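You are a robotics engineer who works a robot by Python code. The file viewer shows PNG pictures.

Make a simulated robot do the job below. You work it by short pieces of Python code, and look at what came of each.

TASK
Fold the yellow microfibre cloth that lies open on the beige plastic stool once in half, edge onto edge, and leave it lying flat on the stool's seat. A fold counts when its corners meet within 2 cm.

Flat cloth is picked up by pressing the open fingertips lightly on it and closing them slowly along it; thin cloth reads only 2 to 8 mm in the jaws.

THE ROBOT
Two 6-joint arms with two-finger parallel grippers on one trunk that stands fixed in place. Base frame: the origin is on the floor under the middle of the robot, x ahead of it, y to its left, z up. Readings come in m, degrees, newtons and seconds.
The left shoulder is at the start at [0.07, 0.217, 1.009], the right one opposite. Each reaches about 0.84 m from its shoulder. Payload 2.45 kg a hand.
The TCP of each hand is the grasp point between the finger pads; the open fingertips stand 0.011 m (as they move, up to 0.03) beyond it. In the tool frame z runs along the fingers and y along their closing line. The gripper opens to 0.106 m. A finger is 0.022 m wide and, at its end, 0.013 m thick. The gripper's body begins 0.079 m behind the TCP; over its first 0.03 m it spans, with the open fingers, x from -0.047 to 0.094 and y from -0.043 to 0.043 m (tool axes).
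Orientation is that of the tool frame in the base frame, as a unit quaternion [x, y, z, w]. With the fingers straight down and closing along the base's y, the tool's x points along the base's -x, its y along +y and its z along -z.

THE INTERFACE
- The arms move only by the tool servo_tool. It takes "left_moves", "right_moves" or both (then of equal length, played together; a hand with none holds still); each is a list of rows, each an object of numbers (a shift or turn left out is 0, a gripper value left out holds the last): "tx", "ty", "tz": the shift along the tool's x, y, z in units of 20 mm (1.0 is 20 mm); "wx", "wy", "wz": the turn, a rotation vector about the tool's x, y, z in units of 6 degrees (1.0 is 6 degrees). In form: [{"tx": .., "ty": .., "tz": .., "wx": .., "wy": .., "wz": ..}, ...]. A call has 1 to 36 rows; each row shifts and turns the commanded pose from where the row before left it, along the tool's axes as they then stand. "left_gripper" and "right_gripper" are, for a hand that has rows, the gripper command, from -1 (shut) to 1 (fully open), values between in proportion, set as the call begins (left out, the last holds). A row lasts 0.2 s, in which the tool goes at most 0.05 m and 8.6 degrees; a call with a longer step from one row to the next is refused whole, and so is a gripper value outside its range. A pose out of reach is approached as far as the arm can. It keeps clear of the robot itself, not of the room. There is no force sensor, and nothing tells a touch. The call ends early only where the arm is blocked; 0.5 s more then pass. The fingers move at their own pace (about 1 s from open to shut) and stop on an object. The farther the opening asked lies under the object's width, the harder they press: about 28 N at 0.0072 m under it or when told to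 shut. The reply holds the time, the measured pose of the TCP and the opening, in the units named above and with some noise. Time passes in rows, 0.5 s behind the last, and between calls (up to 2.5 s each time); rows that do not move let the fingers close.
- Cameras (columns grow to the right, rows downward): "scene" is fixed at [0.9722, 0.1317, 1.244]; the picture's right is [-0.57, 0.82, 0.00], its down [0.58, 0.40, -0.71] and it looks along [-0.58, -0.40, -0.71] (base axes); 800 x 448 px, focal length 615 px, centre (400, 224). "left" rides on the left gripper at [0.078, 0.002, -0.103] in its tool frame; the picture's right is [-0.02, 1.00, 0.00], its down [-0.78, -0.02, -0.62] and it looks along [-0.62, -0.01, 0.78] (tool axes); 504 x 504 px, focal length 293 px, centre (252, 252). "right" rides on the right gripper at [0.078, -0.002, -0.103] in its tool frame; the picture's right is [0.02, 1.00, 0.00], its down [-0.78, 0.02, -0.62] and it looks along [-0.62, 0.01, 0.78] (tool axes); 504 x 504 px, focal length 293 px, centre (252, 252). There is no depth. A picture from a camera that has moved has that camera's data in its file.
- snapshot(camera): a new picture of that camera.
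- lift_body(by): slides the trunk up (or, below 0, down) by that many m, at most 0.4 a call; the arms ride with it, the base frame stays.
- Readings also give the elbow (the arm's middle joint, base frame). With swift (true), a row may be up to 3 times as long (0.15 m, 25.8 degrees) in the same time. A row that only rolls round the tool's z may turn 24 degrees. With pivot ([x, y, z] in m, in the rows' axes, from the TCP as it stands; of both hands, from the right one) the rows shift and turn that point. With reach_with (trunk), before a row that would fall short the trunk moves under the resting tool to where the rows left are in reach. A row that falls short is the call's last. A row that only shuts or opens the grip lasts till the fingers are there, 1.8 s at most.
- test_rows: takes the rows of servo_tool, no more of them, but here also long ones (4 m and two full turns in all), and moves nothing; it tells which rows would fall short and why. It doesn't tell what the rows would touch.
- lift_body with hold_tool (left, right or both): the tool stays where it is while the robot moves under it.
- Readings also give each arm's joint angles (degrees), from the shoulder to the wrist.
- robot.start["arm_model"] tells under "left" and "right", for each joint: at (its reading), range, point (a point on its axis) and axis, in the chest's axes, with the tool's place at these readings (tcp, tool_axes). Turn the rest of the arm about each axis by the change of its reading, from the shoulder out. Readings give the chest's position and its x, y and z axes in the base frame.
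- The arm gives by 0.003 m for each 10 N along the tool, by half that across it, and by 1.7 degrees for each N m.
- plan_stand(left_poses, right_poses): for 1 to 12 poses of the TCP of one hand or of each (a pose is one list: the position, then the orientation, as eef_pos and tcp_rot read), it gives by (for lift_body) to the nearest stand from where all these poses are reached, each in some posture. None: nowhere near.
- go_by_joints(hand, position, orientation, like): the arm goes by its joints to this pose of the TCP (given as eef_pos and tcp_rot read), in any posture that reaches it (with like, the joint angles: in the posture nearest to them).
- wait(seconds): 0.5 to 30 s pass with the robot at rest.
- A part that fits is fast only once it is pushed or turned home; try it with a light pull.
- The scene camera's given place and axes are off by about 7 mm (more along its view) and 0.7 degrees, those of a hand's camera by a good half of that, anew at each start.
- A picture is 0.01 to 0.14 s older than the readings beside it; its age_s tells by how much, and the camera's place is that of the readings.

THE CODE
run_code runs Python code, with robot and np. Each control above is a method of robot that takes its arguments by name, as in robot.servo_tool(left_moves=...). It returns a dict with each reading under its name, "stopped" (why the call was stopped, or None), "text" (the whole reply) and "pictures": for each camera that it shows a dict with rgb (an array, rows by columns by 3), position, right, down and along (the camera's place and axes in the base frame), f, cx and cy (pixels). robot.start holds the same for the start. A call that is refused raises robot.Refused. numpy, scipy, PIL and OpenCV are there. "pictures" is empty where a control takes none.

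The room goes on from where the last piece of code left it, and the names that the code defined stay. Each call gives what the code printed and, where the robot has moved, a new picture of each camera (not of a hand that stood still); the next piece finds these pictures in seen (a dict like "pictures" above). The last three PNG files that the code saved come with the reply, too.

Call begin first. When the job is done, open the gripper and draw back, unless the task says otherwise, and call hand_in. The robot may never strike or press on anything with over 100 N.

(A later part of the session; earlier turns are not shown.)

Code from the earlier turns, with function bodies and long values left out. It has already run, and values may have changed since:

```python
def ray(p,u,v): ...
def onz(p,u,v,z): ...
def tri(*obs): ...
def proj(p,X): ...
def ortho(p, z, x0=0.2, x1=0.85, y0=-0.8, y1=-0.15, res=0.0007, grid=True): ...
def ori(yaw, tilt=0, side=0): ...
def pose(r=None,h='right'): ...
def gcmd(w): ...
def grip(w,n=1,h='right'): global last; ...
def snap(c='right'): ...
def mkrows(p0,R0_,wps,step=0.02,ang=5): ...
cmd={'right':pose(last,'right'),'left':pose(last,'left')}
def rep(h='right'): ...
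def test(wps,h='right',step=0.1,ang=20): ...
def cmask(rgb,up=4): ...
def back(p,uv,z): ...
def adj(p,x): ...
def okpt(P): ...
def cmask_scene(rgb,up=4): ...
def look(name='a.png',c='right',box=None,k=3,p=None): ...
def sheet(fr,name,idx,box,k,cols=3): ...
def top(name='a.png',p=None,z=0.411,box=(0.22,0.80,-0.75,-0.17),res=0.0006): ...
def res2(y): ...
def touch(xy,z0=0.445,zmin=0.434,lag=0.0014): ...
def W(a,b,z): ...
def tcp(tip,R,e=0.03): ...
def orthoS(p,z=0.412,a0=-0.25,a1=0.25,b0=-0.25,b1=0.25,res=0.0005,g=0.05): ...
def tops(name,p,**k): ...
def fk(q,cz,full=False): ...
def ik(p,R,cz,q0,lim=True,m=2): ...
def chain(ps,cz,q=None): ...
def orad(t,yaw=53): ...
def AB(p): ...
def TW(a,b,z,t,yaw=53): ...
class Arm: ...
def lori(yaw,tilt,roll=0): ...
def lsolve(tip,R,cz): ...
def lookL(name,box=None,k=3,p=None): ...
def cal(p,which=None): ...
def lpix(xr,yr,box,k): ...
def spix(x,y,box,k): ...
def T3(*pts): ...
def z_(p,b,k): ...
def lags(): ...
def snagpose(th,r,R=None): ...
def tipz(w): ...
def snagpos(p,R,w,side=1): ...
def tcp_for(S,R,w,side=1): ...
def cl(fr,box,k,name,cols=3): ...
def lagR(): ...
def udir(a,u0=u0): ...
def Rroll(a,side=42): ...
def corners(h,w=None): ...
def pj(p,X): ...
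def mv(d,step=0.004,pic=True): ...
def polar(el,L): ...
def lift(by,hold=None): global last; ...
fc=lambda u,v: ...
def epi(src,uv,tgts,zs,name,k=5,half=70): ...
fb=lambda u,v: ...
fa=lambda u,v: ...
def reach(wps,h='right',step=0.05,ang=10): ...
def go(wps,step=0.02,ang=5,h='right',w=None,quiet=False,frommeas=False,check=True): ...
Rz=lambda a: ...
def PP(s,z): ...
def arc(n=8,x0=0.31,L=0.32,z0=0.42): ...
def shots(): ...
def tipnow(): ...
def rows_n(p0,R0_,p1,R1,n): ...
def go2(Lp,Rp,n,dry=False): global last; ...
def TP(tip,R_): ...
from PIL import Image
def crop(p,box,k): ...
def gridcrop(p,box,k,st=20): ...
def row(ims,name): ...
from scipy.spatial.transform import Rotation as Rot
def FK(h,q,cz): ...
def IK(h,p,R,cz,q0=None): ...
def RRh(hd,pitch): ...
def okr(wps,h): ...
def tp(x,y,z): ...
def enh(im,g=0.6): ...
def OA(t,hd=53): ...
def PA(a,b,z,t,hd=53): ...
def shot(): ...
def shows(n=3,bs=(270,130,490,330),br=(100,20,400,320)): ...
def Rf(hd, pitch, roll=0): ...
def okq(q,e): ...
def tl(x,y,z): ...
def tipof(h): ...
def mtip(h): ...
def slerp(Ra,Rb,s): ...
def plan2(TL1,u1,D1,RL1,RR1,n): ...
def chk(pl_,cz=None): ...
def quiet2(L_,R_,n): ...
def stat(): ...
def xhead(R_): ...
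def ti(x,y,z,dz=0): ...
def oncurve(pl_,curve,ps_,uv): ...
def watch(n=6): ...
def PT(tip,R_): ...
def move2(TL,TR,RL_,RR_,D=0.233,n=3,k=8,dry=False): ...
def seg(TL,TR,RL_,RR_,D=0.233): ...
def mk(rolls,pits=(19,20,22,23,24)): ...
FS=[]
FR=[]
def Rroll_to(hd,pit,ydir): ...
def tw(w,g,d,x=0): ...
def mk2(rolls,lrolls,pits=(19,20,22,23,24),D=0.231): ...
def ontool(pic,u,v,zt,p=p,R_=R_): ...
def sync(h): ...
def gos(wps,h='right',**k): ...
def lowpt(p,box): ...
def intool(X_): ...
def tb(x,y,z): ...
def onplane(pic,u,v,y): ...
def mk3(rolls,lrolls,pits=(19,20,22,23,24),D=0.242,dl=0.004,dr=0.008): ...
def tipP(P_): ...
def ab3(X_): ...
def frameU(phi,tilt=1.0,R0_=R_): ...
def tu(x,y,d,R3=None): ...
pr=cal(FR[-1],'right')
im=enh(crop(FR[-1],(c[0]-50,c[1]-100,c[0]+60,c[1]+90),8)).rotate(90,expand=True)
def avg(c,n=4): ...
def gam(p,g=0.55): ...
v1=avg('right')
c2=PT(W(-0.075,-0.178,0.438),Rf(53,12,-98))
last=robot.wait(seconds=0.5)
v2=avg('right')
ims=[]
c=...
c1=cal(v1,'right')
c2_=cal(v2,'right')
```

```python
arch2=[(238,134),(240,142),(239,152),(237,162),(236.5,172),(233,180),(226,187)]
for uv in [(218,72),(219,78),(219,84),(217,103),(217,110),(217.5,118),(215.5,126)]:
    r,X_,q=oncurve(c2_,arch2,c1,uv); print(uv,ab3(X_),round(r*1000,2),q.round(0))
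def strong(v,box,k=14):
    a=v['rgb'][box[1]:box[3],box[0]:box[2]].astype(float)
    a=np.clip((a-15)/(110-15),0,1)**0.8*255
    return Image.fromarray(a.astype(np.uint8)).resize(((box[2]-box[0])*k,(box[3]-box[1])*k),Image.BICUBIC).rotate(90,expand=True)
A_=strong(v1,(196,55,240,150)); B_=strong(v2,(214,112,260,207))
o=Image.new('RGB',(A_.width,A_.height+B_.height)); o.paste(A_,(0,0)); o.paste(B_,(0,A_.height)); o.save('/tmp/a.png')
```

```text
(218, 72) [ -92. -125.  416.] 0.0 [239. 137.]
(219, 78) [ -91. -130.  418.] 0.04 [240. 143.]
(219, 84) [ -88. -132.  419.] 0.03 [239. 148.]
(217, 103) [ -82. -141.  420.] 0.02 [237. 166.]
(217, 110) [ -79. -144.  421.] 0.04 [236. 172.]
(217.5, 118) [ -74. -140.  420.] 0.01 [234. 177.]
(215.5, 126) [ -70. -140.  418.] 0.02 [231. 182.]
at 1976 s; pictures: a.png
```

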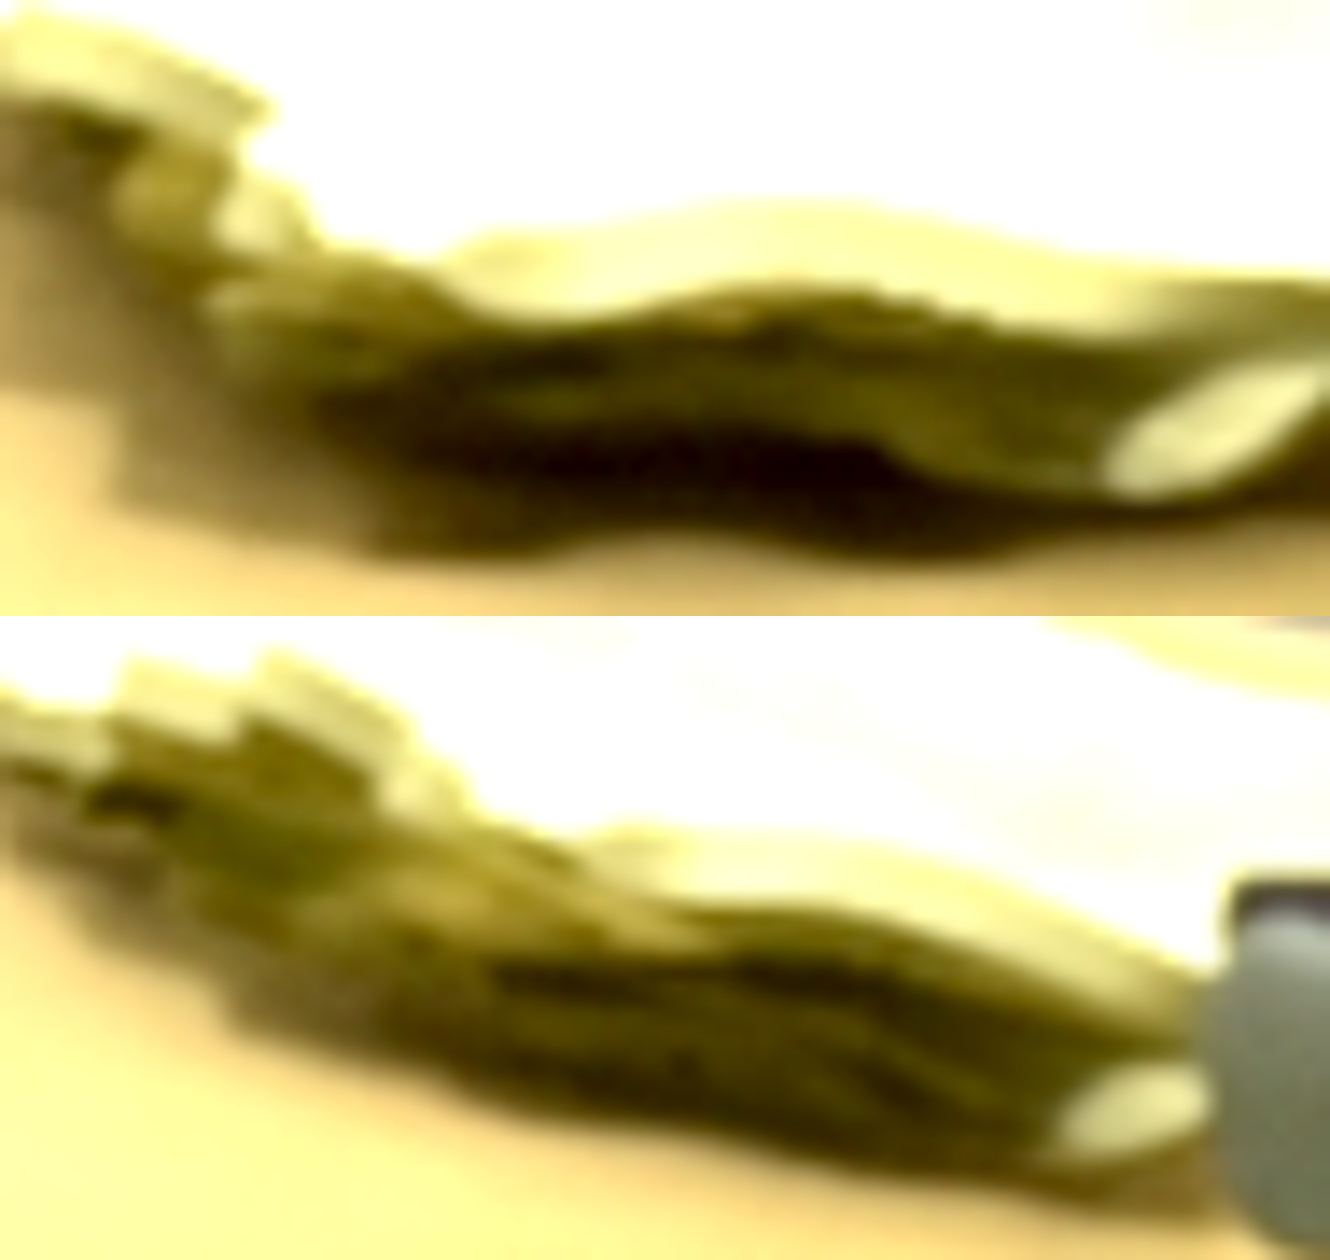

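```python
for cz in (0.84,0.92,1.0):
    for hd_,pt_ in [(-37,45),(-20,45),(-50,45)]:
        P_=PT(W(-0.128,-0.10,0.435),Rf(hd_,pt_,-180))
        q,e,_=IK('right',*P_,cz,np.array([-10,20,0,110,0,-60,0.])); print(cz,hd_,okq(q,e),q.round(0))
print(robot.plan_stand(right_poses=[list(P_[0])+list(P_[1].as_quat())]))
```

```text
0.84 -37 False [-60.  90.   0. 132.  -9. -76. 125.]
0.84 -20 False [-68.  90.   0. 129. -26. -74. 125.]
0.84 -50 False [-55.  90.   0. 133.   2. -77. 129.]
0.92 -37 True [-51.  55.   0. 119. -17. -52.  97.]
0.92 -20 False [-71.  90.   0. 117. -33. -47. 135.]
0.92 -50 True [-41.  40.   0. 119. -17. -63.  88.]
1.0 -37 True [-39.  32.   0. 102. -25. -39.  80.]
1.0 -20 True [-45.  42.   0. 100. -24. -23.  79.]
1.0 -50 True [-34.  25.   0. 102. -27. -50.  83.]
{'stopped': None, 'text': 'by: 0.1', 'by': 0.1, 'pictures': {}}
at 1976 s; pictures: scene
```

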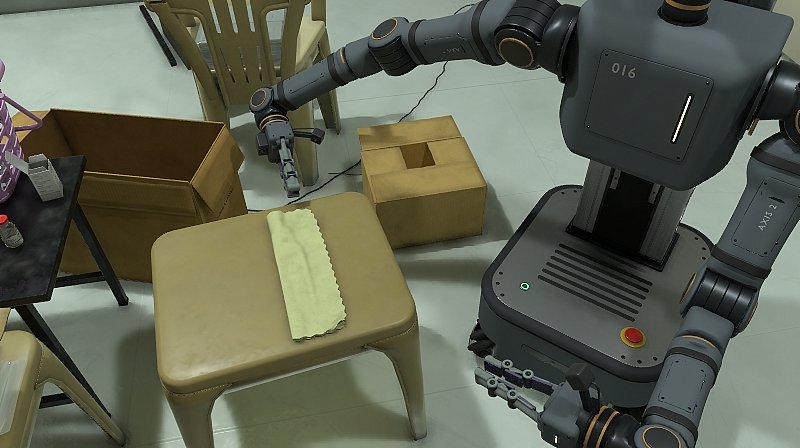

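```python
lift(0.24); sync('left'); sync('right')
gos([PT((0.50,0.12,0.76),Rf(-80,25,-20))],h='left')
wps=[PT(W(-0.06,-0.14,0.64),Rf(53,45,-98)),PT(W(-0.08,-0.10,0.58),Rf(53,88,-98)),PT(W(-0.12,-0.10,0.53),Rf(-45,50,-180))]
print(reach(wps,'right',0.03,7))
gos(wps,ang=6); rep('right'); shot()
```

```text
lifted 0.23950000000000005 None
left pos [ 0.5214 -0.0111  0.7436] err [ 0.5 -1.1 -0.9] rot err [0.  0.1 0.1] w 0.0121 J [24.1, -2.0, 0.0, 78.2, 79.3, -96.7, 101.1] elb [0.2191, 0.2059, 0.7443] chest 1.0014 stop None
right pos [ 0.3196 -0.5744  0.6839] err [-0.7193  1.0565  0.1626] rot err [-0.1 -0.2 -0.4] w 0.0091 J [-20.9, 68.1, 0.0, 39.0, 163.9, -99.8, -41.8] elb [0.0562, -0.4906, 0.8909] chest 1.0014 stop None
right hand would fall short: row 1, 2, 3, 4, 5, 6, 7, 8, 9, 10, 11, 12, 13, 14, 15, 16, 17, 18, 19 (row 1: joint 4 at its end (1 is at the shoulder); short by 0.005 m and 3.0 degrees; another posture of the arm reaches the last pose; with reach_with the robot looks for a place from which the rows are in reach)
Traceback (most recent call last):
  File "code302", line 5, in <module>
    gos(wps,ang=6); rep('right'); shot()
    ~~~^^^^^^^^^^^
  File "code260", line 5, in gos
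    try: go([wp_],h=h,quiet=True,**k)
         ~~^^^^^^^^^^^^^^^^^^^^^^^^^^
  File "code99", line 11, in go
    if 'every row is in reach' not in t: raise RuntimeError(t)
                                         ^^^^^^^^^^^^^^^^^^^^^
RuntimeError: right hand would fall short: row 1, 2, 3, 4, 5, 6 (row 1: joint 4 at its end (1 is at the shoulder); short by 0.004 m and 2.0 degrees; the last pose is in reach with the trunk moved by 0.1 m; with reach_with the robot looks for a place from which the rows are in reach)
at 1981 s; pictures: scene, right, left
```

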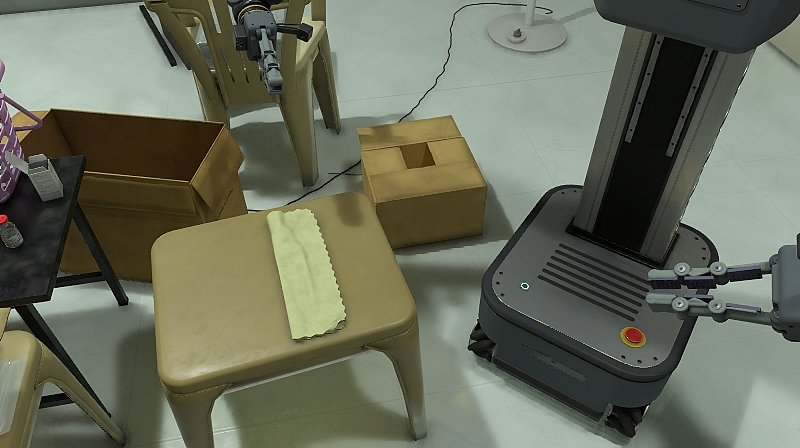

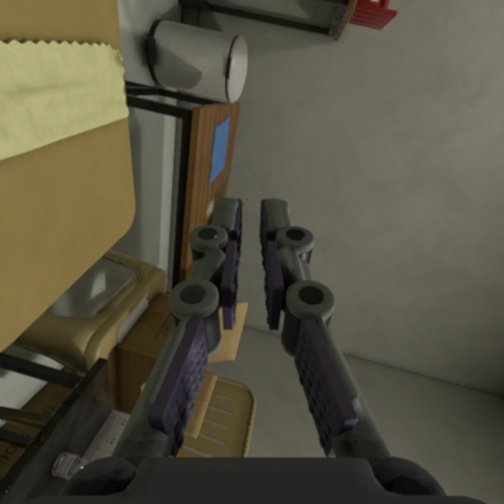

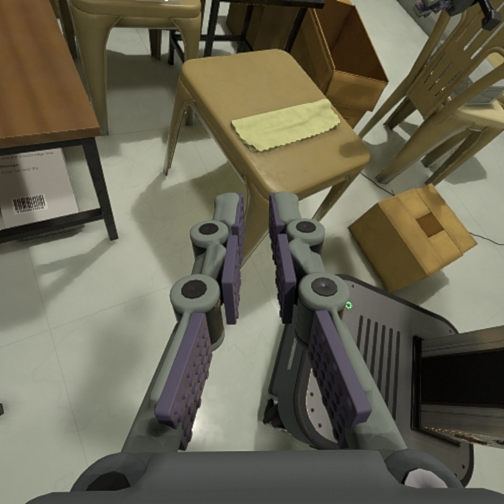

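```python
wps=[PT((0.44,-0.50,0.68),Rf(72,20,-90)),PT((0.47,-0.44,0.62),Rf(72,55,-85)),PT((0.45,-0.46,0.56),Rf(70,88,-82)),PT(W(-0.12,-0.10,0.53),Rf(-45,50,-180))]
print(reach(wps,'right',0.03,7))
q=np.array(last['right_joint angles'])
for P_ in wps:
    q,e,_=IK('right',*P_,last['chest position'][2],q); print(okq(q,e),q.round(0))
```

```text
right hand would fall short: row 5, 20, 21, 22, 23 (row 5: joint 5 at its end (1 is at the shoulder); short by 0.021 m and 3.0 degrees; another posture of the arm reaches the last pose; with reach_with the robot looks for a place from which the rows are in reach)
False [  42.   54.    0.   11.   94. -114.  -33.]
True [  8.  57.   0.  72.  91. -87.   6.]
True [  7.  46.   0.  86.  48. -94.  25.]
True [-46.  60.   0. 121.  -3. -61.  97.]
at 1981 s; pictures: scene
```

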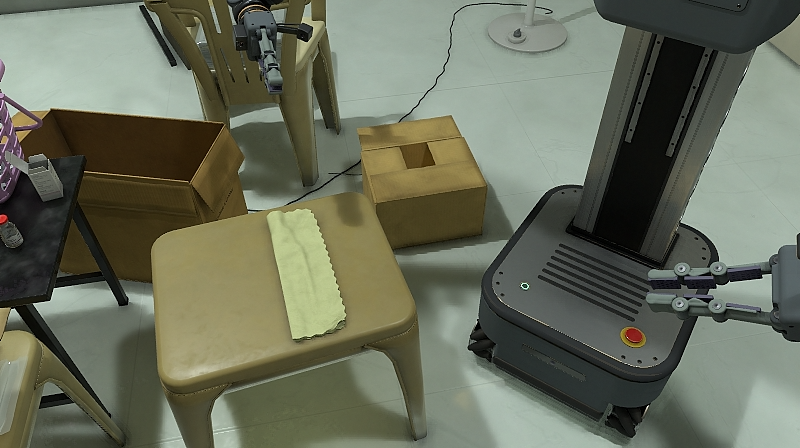

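```python
wps=[PT((0.43,-0.48,0.68),Rf(62,24,-90)),PT((0.47,-0.44,0.62),Rf(68,55,-85)),PT((0.45,-0.46,0.56),Rf(70,88,-82)),PT(W(-0.11,-0.10,0.50),Rf(-45,70,-180))]
t=reach(wps,'right',0.03,7); print(t)
q=np.array(last['right_joint angles'])
for P_ in wps+[PT(W(-0.128,-0.10,0.46),Rf(-45,55,-180)),PT(W(-0.128,-0.10,0.435),Rf(-45,46,-180))]:
    q,e,_=IK('right',*P_,last['chest position'][2],q); print(okq(q,e),q.round(0))
if 'every row is in reach' in t:
    gos(wps,ang=6); rep('right'); shot()
```

```text
every row is in reach
True [ -8.  68.   0.  57. 142. -87. -19.]
True [  4.  60.   0.  75.  95. -82.  10.]
True [  7.  46.   0.  86.  48. -94.  25.]
True [-35.  65.   0. 110.  33. -58.  75.]
True [-37.  40.   0. 109.  -3. -54.  77.]
True [-36.  28.   0. 102. -24. -46.  80.]
right pos [ 0.3514 -0.4612  0.5289] err [1.6868 0.2086 0.7092] rot err [ 0.1 -0.2  0.2] w 0.0091 J [-36.1, 66.4, 0.0, 111.0, 33.4, -57.6, 77.0] elb [0.0259, -0.4892, 0.8866] chest 1.0019 stop None
at 1989 s; pictures: scene, right
```

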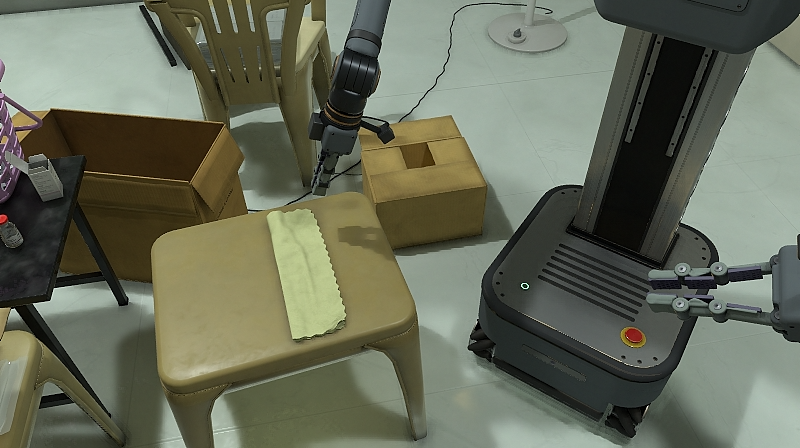

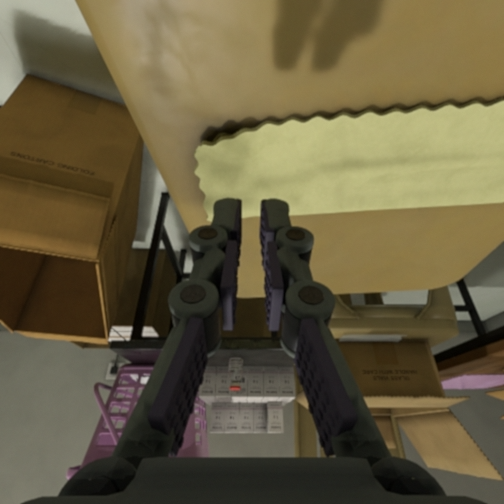

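```python
wps=[PT(W(-0.125,-0.09,0.465),Rf(-45,55,-180)),PT(W(-0.125,-0.09,0.438),Rf(-45,43,-180))]
print(reach(wps,'right'))
gos(wps,step=0.01,ang=4); rep('right'); last=robot.wait(seconds=0.5)
v3=avg('right'); c3=cal(v3,'right')
c=pj(c3,W(-0.088,-0.128,0.418))[0].astype(int); print(c, ab3(np.array(c3['position'])))
box=(c[0]-45,c[1]-25,c[0]+55,c[1]+30)
A_=enh(gridcrop(gam(v3,0.6),box,14,10))
row([A_],'a.png'); row([A_.rotate(180)],'b.png')
```

```text
every row is in reach
right pos [ 0.3352 -0.437   0.4596] err [-0.2929 -0.864   1.14  ] rot err [-0.1 -0.3  0.2] w 0.0091 J [-34.9, 24.4, 0.0, 101.9, -30.9, -45.1, 82.0] elb [-0.0636, -0.3393, 0.7642] chest 1.0023 stop None
[198 192] [-261.  -75.  469.]
at 1993 s; pictures: scene, right, a.png, b.png
```

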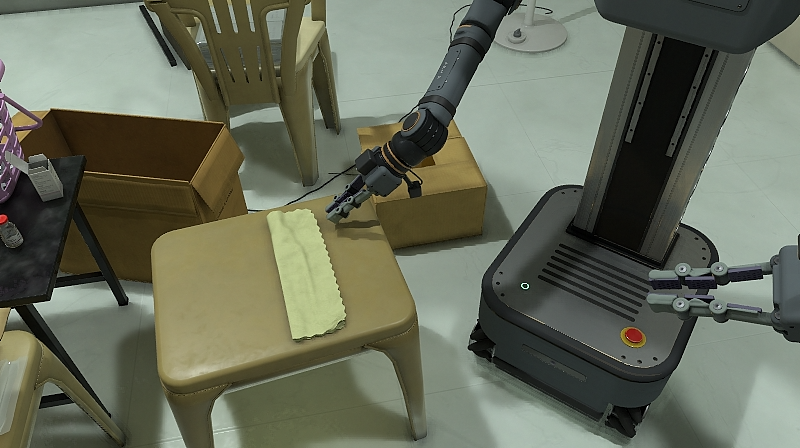

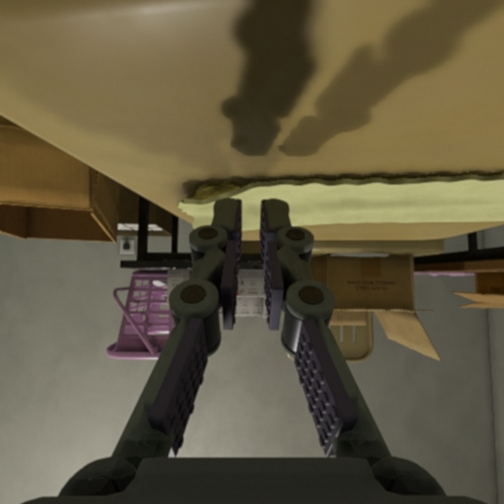

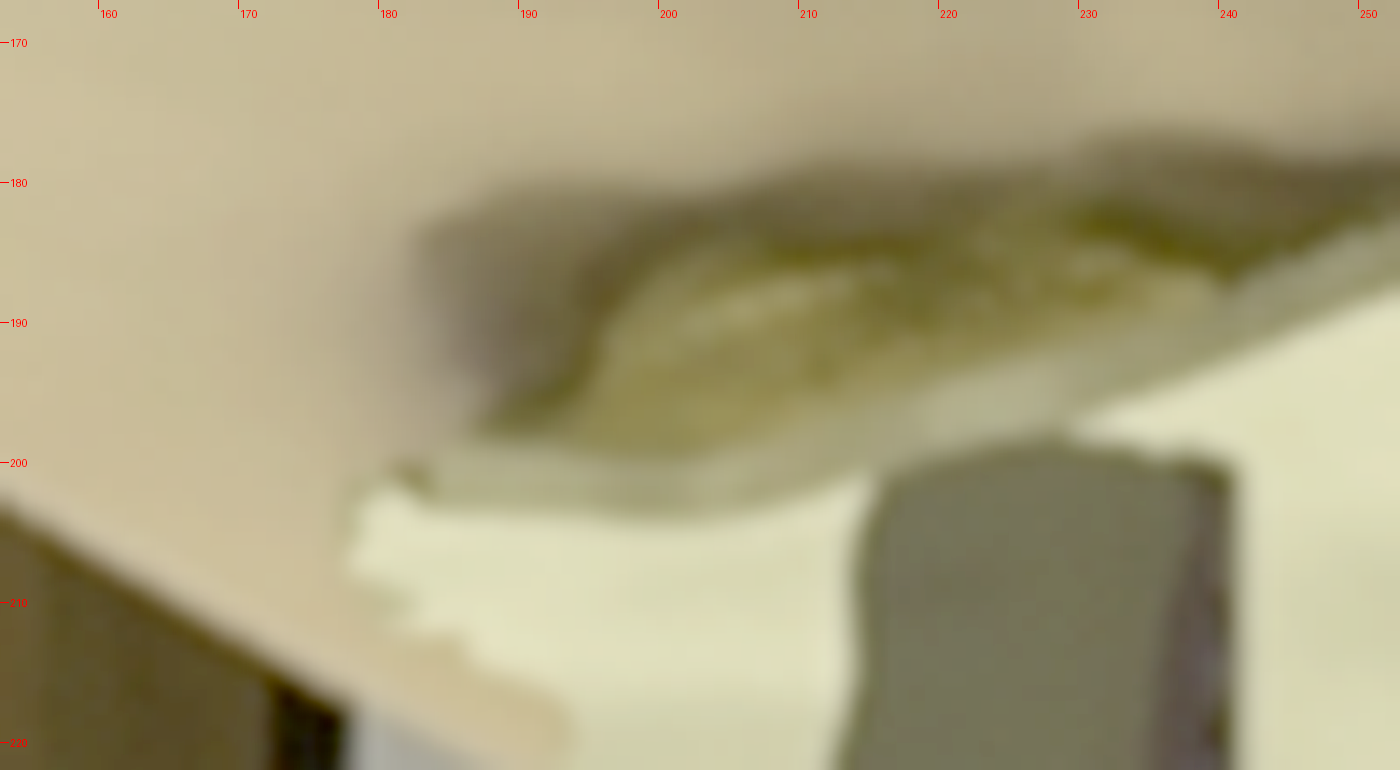

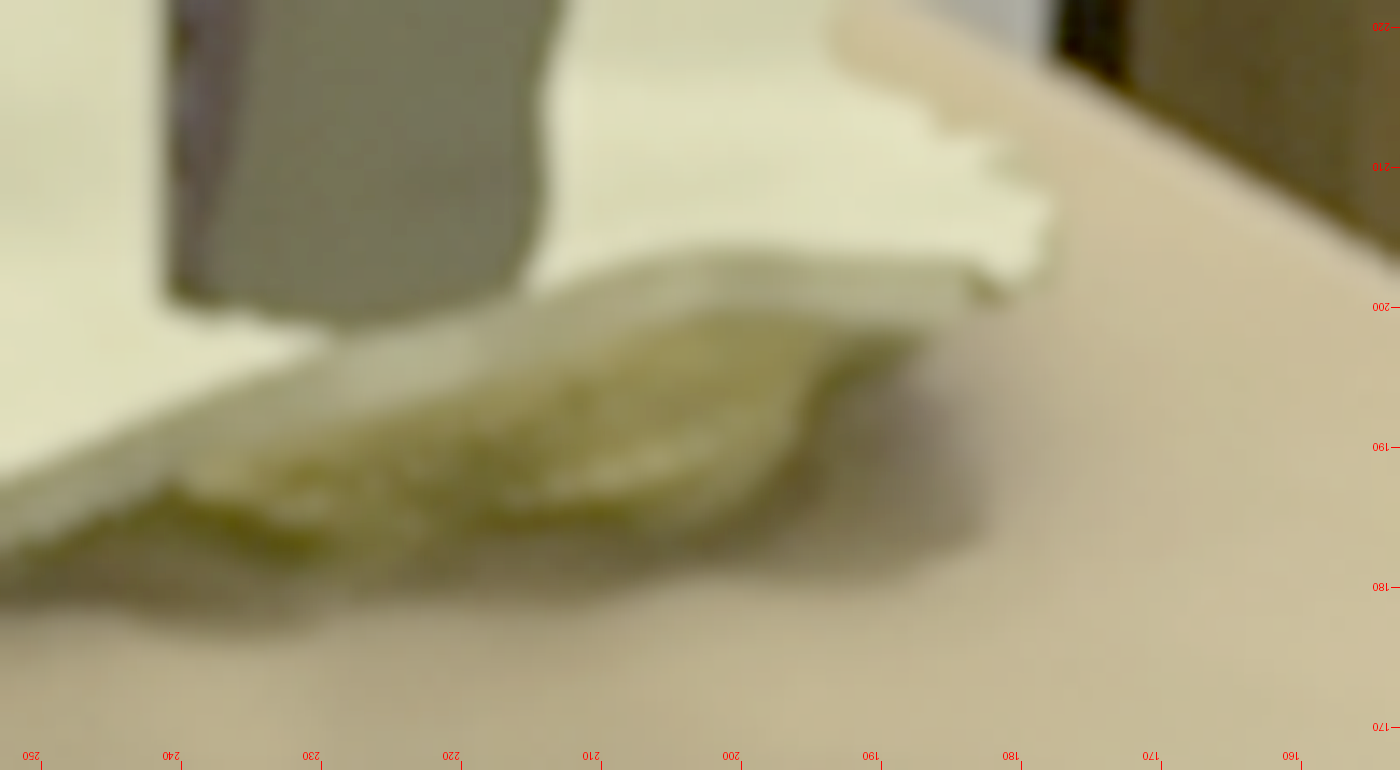

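```python
def campose(campos,R3): return (np.array(campos)-R3.apply([0.078,-0.002,-0.103]),R3)
def lowpts(P_,w):
    pts={'tip':[[x,y,0.03] for x in(-.011,.011) for y in (-w/2-.013,w/2+.013)],'body':[[0.094,y,z] for y in(-.043,.043) for z in(-.079,-.109)],'cam':[[0.105,y,z] for y in(-.025,.025) for z in(-.085,-.135)]}
    return {k:ab3(min((P_[0]+P_[1].apply(q) for q in v),key=lambda t:t[2])) for k,v in pts.items()}
R4=Rf(-62,34,-180)
P4=campose(W(-0.188,-0.078,0.460),R4)
print(lowpts(P4,0.05)); print(reach([P4],'right'))
q,e,_=IK('right',*P4,last['chest position'][2],np.array(last['right_joint angles'])); print(okq(q,e),q.round(0))
```

```text
{'tip': array([ -69., -173.,  441.]), 'body': array([-195., -120.,  433.]), 'cam': array([-198.,  -99.,  428.])}
every row is in reach
True [-21.  25.   0.  88. -39. -54.  95.]
at 1993 s; pictures: scene
```

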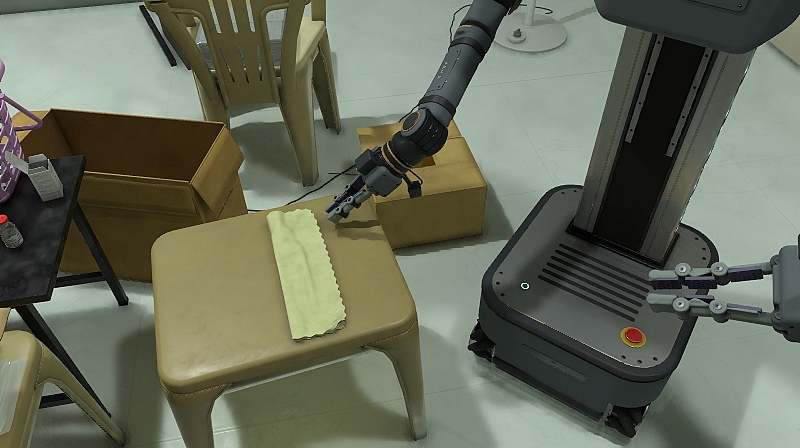

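```python
grip(0.05,1,'right')
gos([(P4[0]+np.array([0,0,0.012]),R4)],step=0.01,ang=4); gos([P4],step=0.006); rep('right'); last=robot.wait(seconds=0.5)
v4=avg('right',5); c4=cal(v4,'right')
c=pj(c4,W(-0.088,-0.128,0.418))[0].astype(int); print(c, ab3(np.array(c4['position'])))
box=(c[0]-70,c[1]-35,c[0]+80,c[1]+45)
A_=enh(gridcrop(gam(v4,0.6),box,10,10))
row([A_.rotate(180)],'b.png')
```

```text
right pos [ 0.3718 -0.5168  0.467 ] err [ 1.5536  0.3206 -0.0681] rot err [-0.1 -0.2  0.3] w 0.0506 J [-21.3, 24.8, 0.0, 87.9, -39.0, -53.6, 95.7] elb [0.0015, -0.342, 0.7381] chest 1.0023 stop None
[234 111] [-175.  -84.  456.]
at 1998 s; pictures: scene, right, b.png
```

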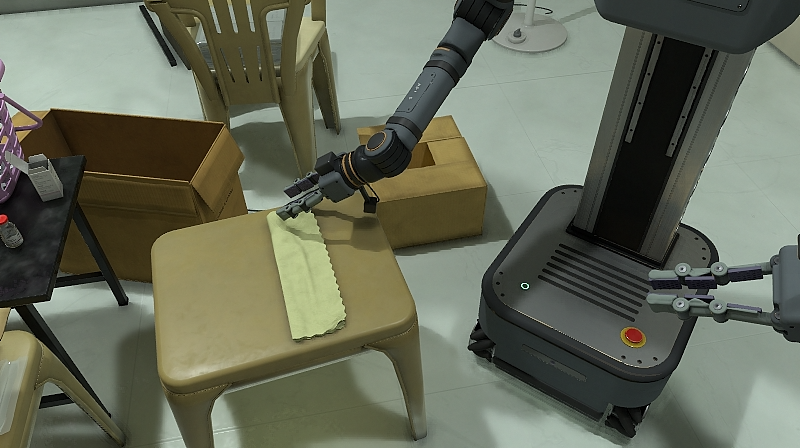

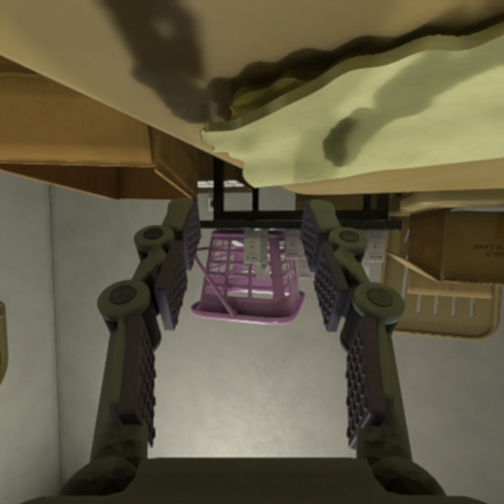

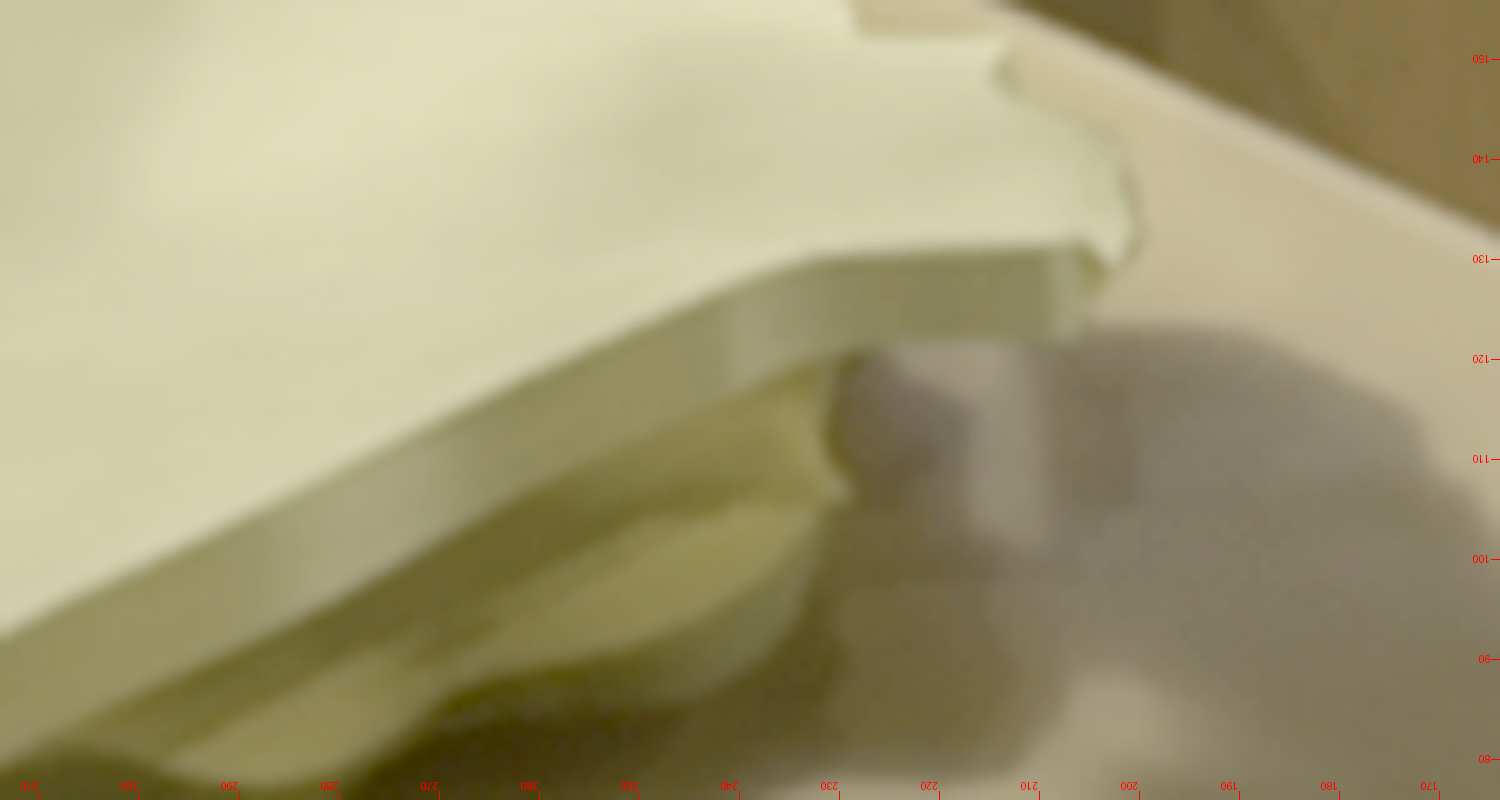

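```python
for n,obs in [('flap top',[(c4,232,120),(c3,195,197)]),('side tip A',[(c4,240,88),(c3,205,184),(c1,213,72)]),('K2 side tip',[(c4,208,126),(c3,184,201),(c1,225,73)]),('flap kink',[(c4,230,106),(c1,219,80)]),('flap kink',[(c4,230,106),(c2_,239,146)])]:
    X_,r=tri(*obs); print(n,ab3(X_),np.round(r,4))
print([round(float(tipz(w)),4) for w in (0,0.01,0.02,0.03,0.04,0.05,0.06,0.07,0.08)])
```

```text
flap top [ -83. -132.  419.] [0.0006 0.0006]
side tip A [ -92. -124.  413.] [0.0004 0.0009 0.0006]
K2 side tip [ -93. -135.  424.] [0.0007 0.0009 0.0005]
flap kink [ -90. -129.  417.] [0.0004 0.0004]
flap kink [ -89. -129.  417.] [0.0007 0.0007]
[0.03, 0.03, 0.03, 0.03, 0.03, 0.0295, 0.0286, 0.0248, 0.0209]
at 1998 s; pictures: none, as the robot has not moved
```

```python
def Rv(xh,tilt=0):
    x=np.array([np.cos(np.radians(xh)),np.sin(np.radians(xh)),0]); z=np.array([0,0,-1.]); y=np.cross(z,x)
    return Rot.from_matrix(np.c_[x,y,z])*Rot.from_euler('x',tilt,degrees=True)
H=np.array([-0.082,-0.132]); nin=np.array([0.55,0.835])
RH=Rv(-37+np.degrees(np.arctan2(nin[1],nin[0]))+90)
def at(s,z,R3=None,H_=None,n_=None):
    H_=H if H_ is None else H_; n_=nin if n_ is None else n_
    q=H_+n_*s; return PT(W(q[0],q[1],z),R3 or RH)
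sync('right')
wps=[(cmd['right'][0]+np.array([0,0,0.04]),R4),PT(W(-0.07,-0.11,0.49),Rf(-62,75,-180)),at(0.023,0.46)]
t=reach(wps,'right',0.02,6); print(t)
q=np.array(last['right_joint angles'])
for P_ in wps+[at(0.023,0.416),at(-0.006,0.416)]:
    q,e,_=IK('right',*P_,last['chest position'][2],q); print(okq(q,e),q.round(0))
if 'every row is in reach' in t:
    gos(wps,ang=6); grip(0.003,1,'right'); sync('right'); gos([at(0.023,0.432)],step=0.007); rep('right'); shot()
    row([enh(gridcrop(FR[-1],(130,80,380,300),4)),enh(gridcrop(FS[-1],(255,180,345,270),9))],'a.png')
```

```text
every row is in reach
True [-25.  29.   0.  97. -33. -60.  93.]
True [-18.  52.   0.  97.  36. -71.  72.]
True [ -6.  47.   0.  79.  49. -77.  62.]
True [ -1.  41.   0.  69.  43. -73.  56.]
True [ -8.  45.   0.  73.  48. -70.  58.]
right pos [ 0.3806 -0.5031  0.4634] err [-1.1329  0.2462  1.4   ] rot err [-0.1  0.1 -0.1] w 0.0024 J [-4.3, 43.9, 0.0, 74.7, 45.6, -74.7, 59.7] elb [0.0831, -0.4203, 0.786] chest 1.0023 stop None
at 2005 s; pictures: scene, right, a.png
```

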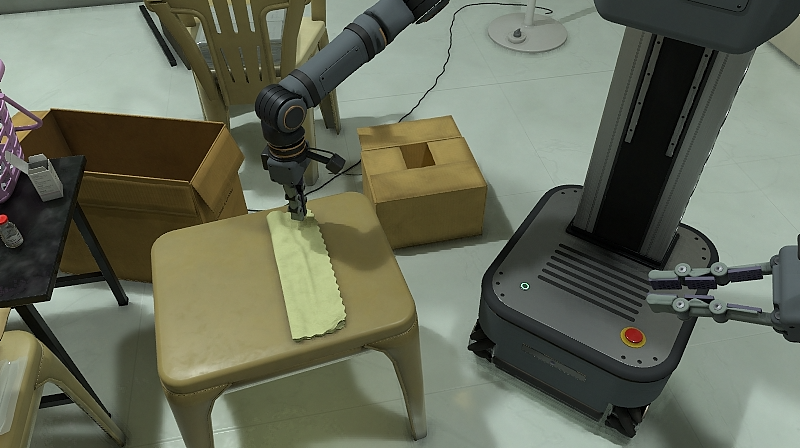

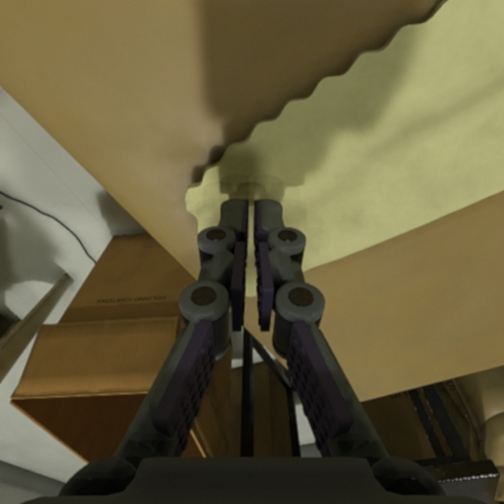

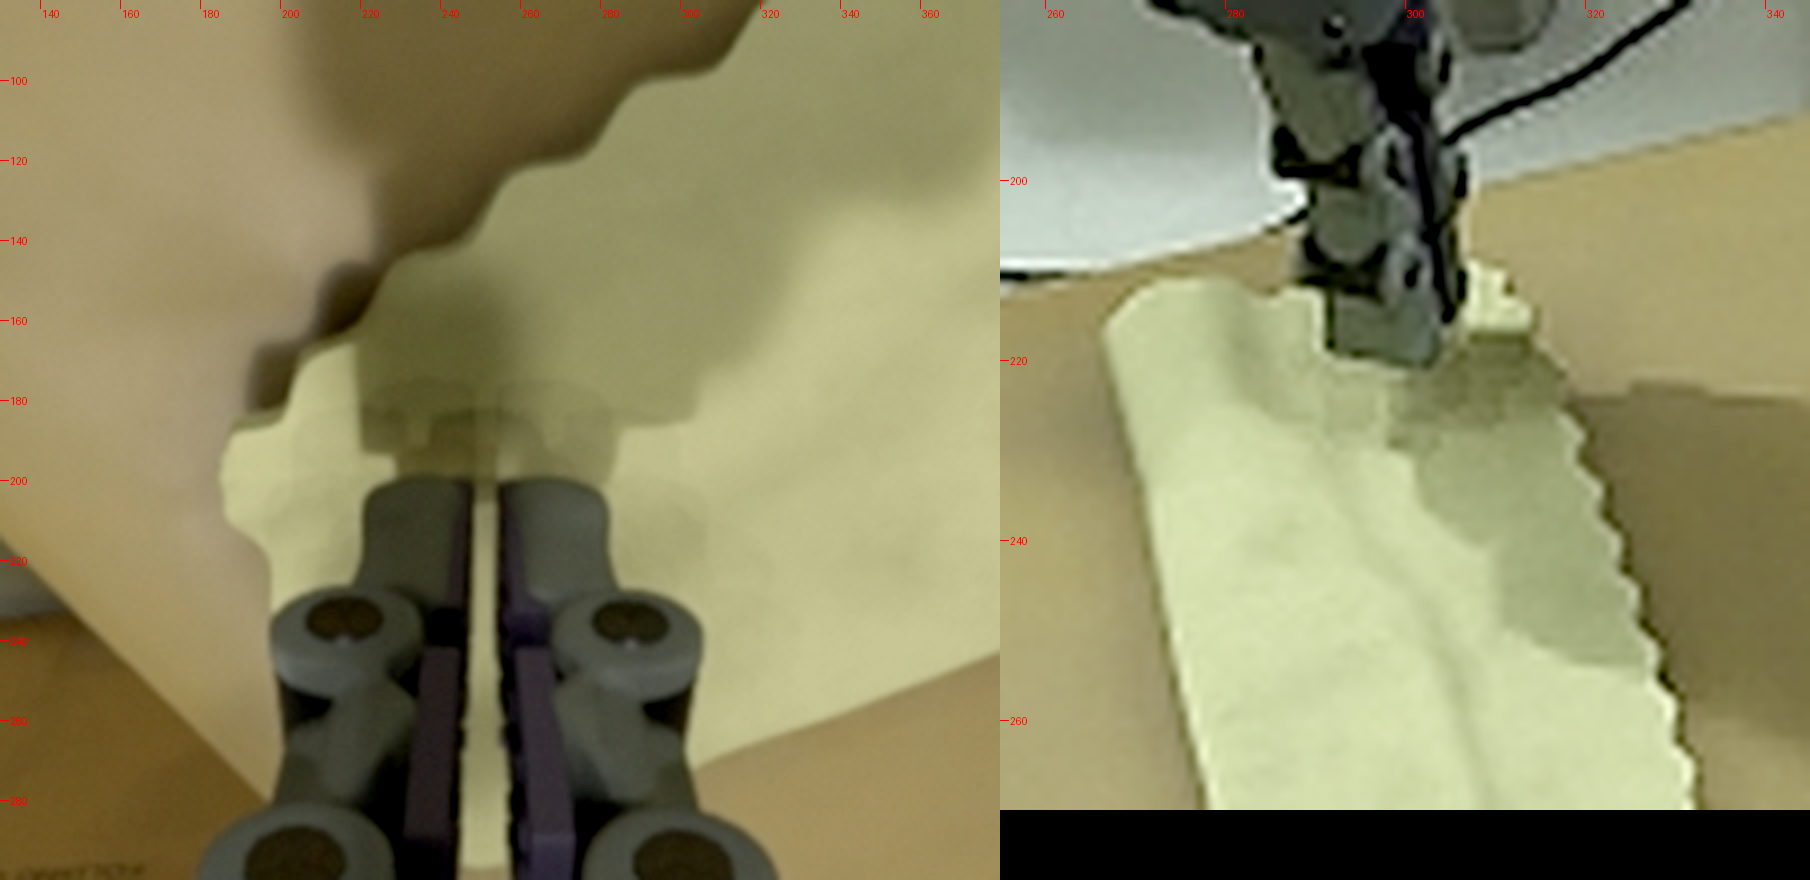

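```python
def feat(p):
    # scallop tips far from the fingers, as a check that the cloth stays
    a=p['rgb'].astype(int); m=(a[...,1]>150)&(a[...,1]>=a[...,0]-3)&(a[...,1]-a[...,2]>22)
    out=[]
    for v in (240,290,325):
        xs=np.nonzero(m[v,255:360])[0]; out.append((int(xs.min()+255),int(xs.max()+255)) if len(xs) else None)
    return out
print(feat(FS[-1]))
sync('right'); gos([at(0.023,0.4165)],step=0.004); print(mtip('right')); ims=[snap('right')]; print(feat(snap('scene')))
for s in (0.018,0.013):
    gos([at(s,0.4165)],step=0.0025); ims.append(snap('right')); print(s,ab3(mtip('right')),feat(snap('scene')))
row([enh(gridcrop(q_,(160,110,320,270),4)) for q_ in ims],'a.png')
for q_ in ims: 
    cq=cal(q_,'right'); print(pj(cq,W(-0.093,-0.135,0.423)).round(0),pj(cq,W(-0.097,-0.101,0.417)).round(0))
```

```text
[(272, 323), (283, 338), (290, 336)]
[ 0.3817 -0.5048  0.4151]
[(272, 323), (283, 338), (290, 336)]
0.018 [ -72. -118.  418.] [(272, 323), (283, 338), (290, 336)]
0.013 [ -74. -122.  418.] [(272, 323), (283, 338), (290, 336)]
[[179. 204.]] [[238. 150.]]
[[192. 205.]] [[252. 151.]]
[[203. 204.]] [[264. 150.]]
at 2008 s; pictures: scene, right, a.png
```

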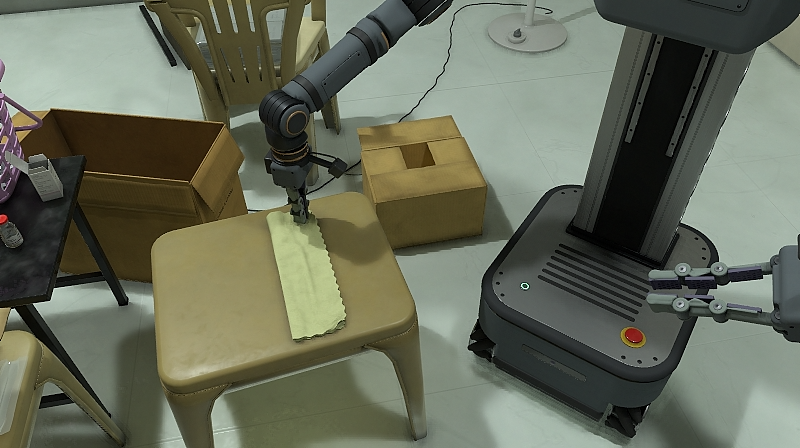

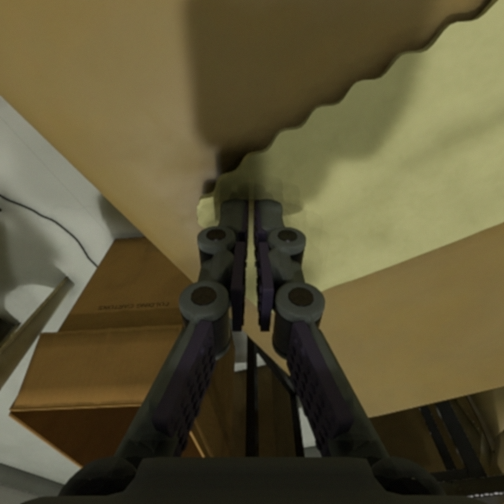

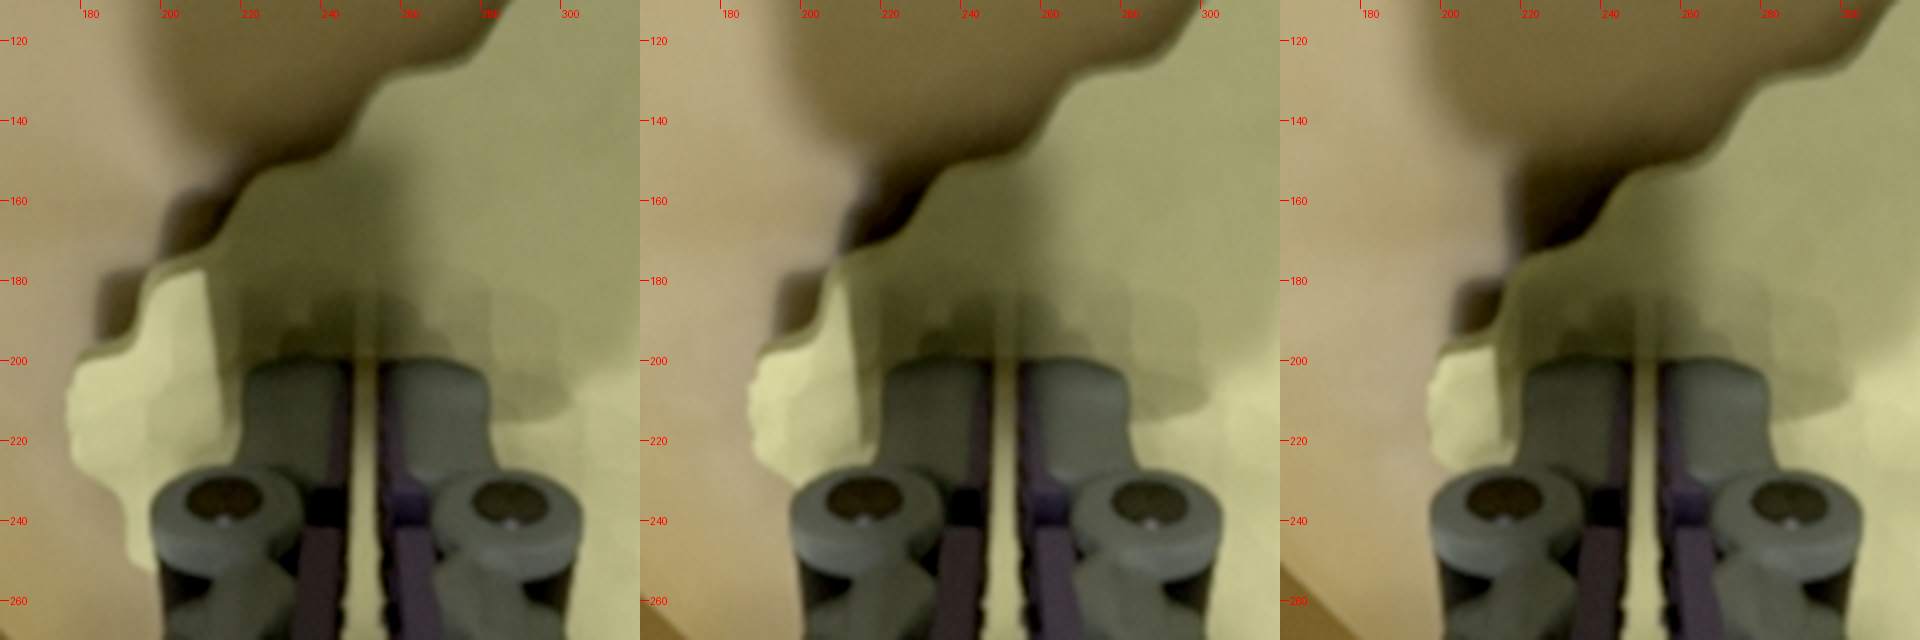

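```python
ims=[]
for s in (0.008,0.003,-0.002):
    gos([at(s,0.4150)],step=0.0025); ims.append(snap('right')); print(s,ab3(mtip('right')),feat(snap('scene')))
row([enh(gridcrop(q_,(180,110,340,270),4)) for q_ in ims],'a.png')
for q_ in ims: 
    cq=cal(q_,'right'); print(pj(cq,W(-0.093,-0.135,0.416)).round(0),pj(cq,W(-0.097,-0.101,0.417)).round(0))
```

```text
0.008 [ -77. -125.  416.] [(272, 323), (283, 338), (290, 336)]
0.003 [ -82. -131.  415.] [(272, 323), (283, 338), (290, 336)]
-0.002 [ -84. -133.  414.] [(272, 323), (283, 338), (290, 335)]
[[216. 199.]] [[277. 153.]]
[[225. 201.]] [[287. 156.]]
[[236. 201.]] [[300. 154.]]
at 2010 s; pictures: scene, right, a.png
```

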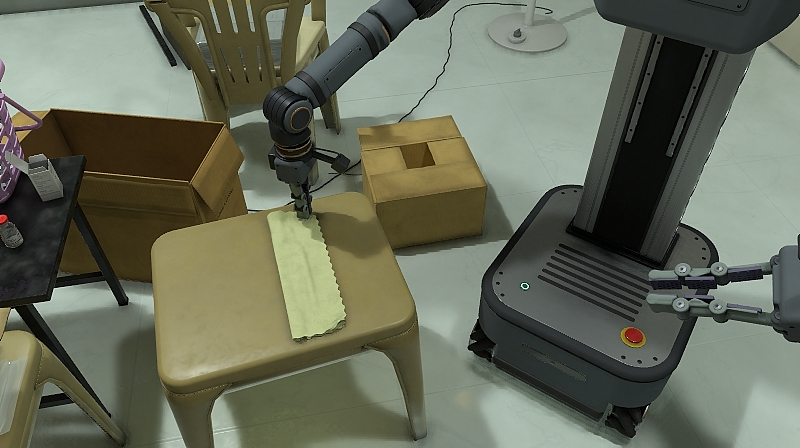

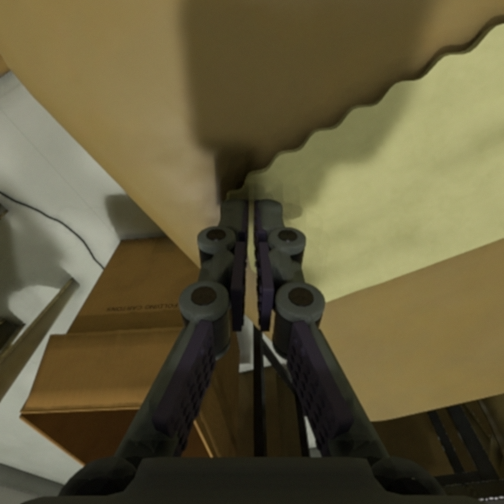

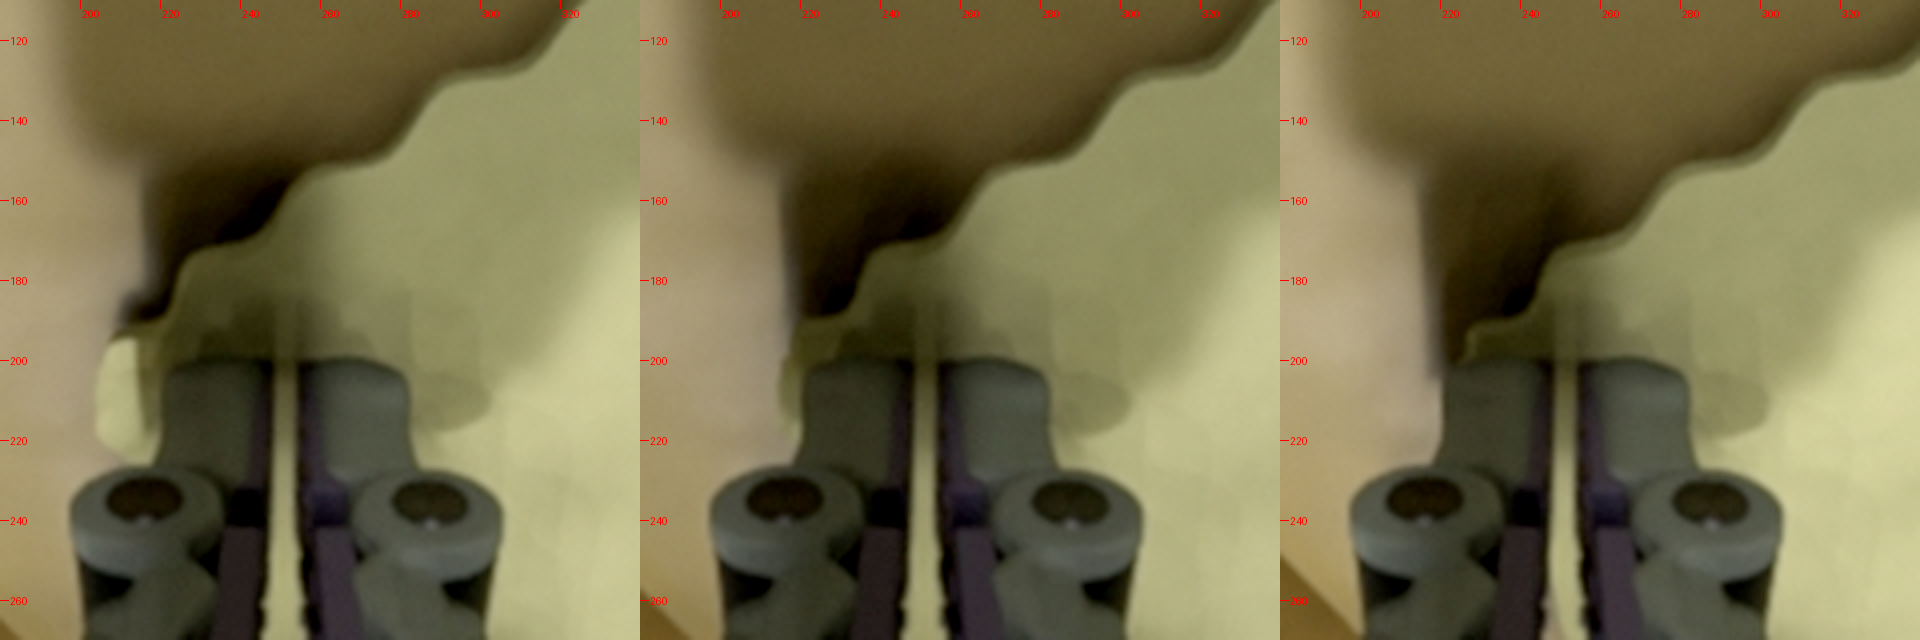

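```python
gos([at(-0.003,0.4135)]); last=robot.wait(seconds=4); print(ab3(mtip('right')))
gos([at(-0.003,0.424)],step=0.003); q1=snap('right')
gos([at(-0.003,0.46)],step=0.008); q2=snap('right'); print(feat(snap('scene')))
row([enh(gridcrop(q_,(180,110,340,270),4)) for q_ in (q1,q2)],'a.png')
sync('right')
gos([PT(W(-0.07,-0.11,0.49),Rf(-62,75,-180)),(P4[0]+np.array([0,0,0.03]),R4)],ang=6); grip(0.05,1,'right'); sync('right'); gos([P4],step=0.008)
last=robot.wait(seconds=0.5)
v5=avg('right',5); c5=cal(v5,'right')
row([enh(gridcrop(gam(v5,0.6),(160,55,330,165),9,10)).rotate(180)],'b.png')
```

```text
[ -83. -134.  414.]
[(272, 323), (283, 338), (290, 335)]
at 2024 s; pictures: scene, right, a.png, b.png
```

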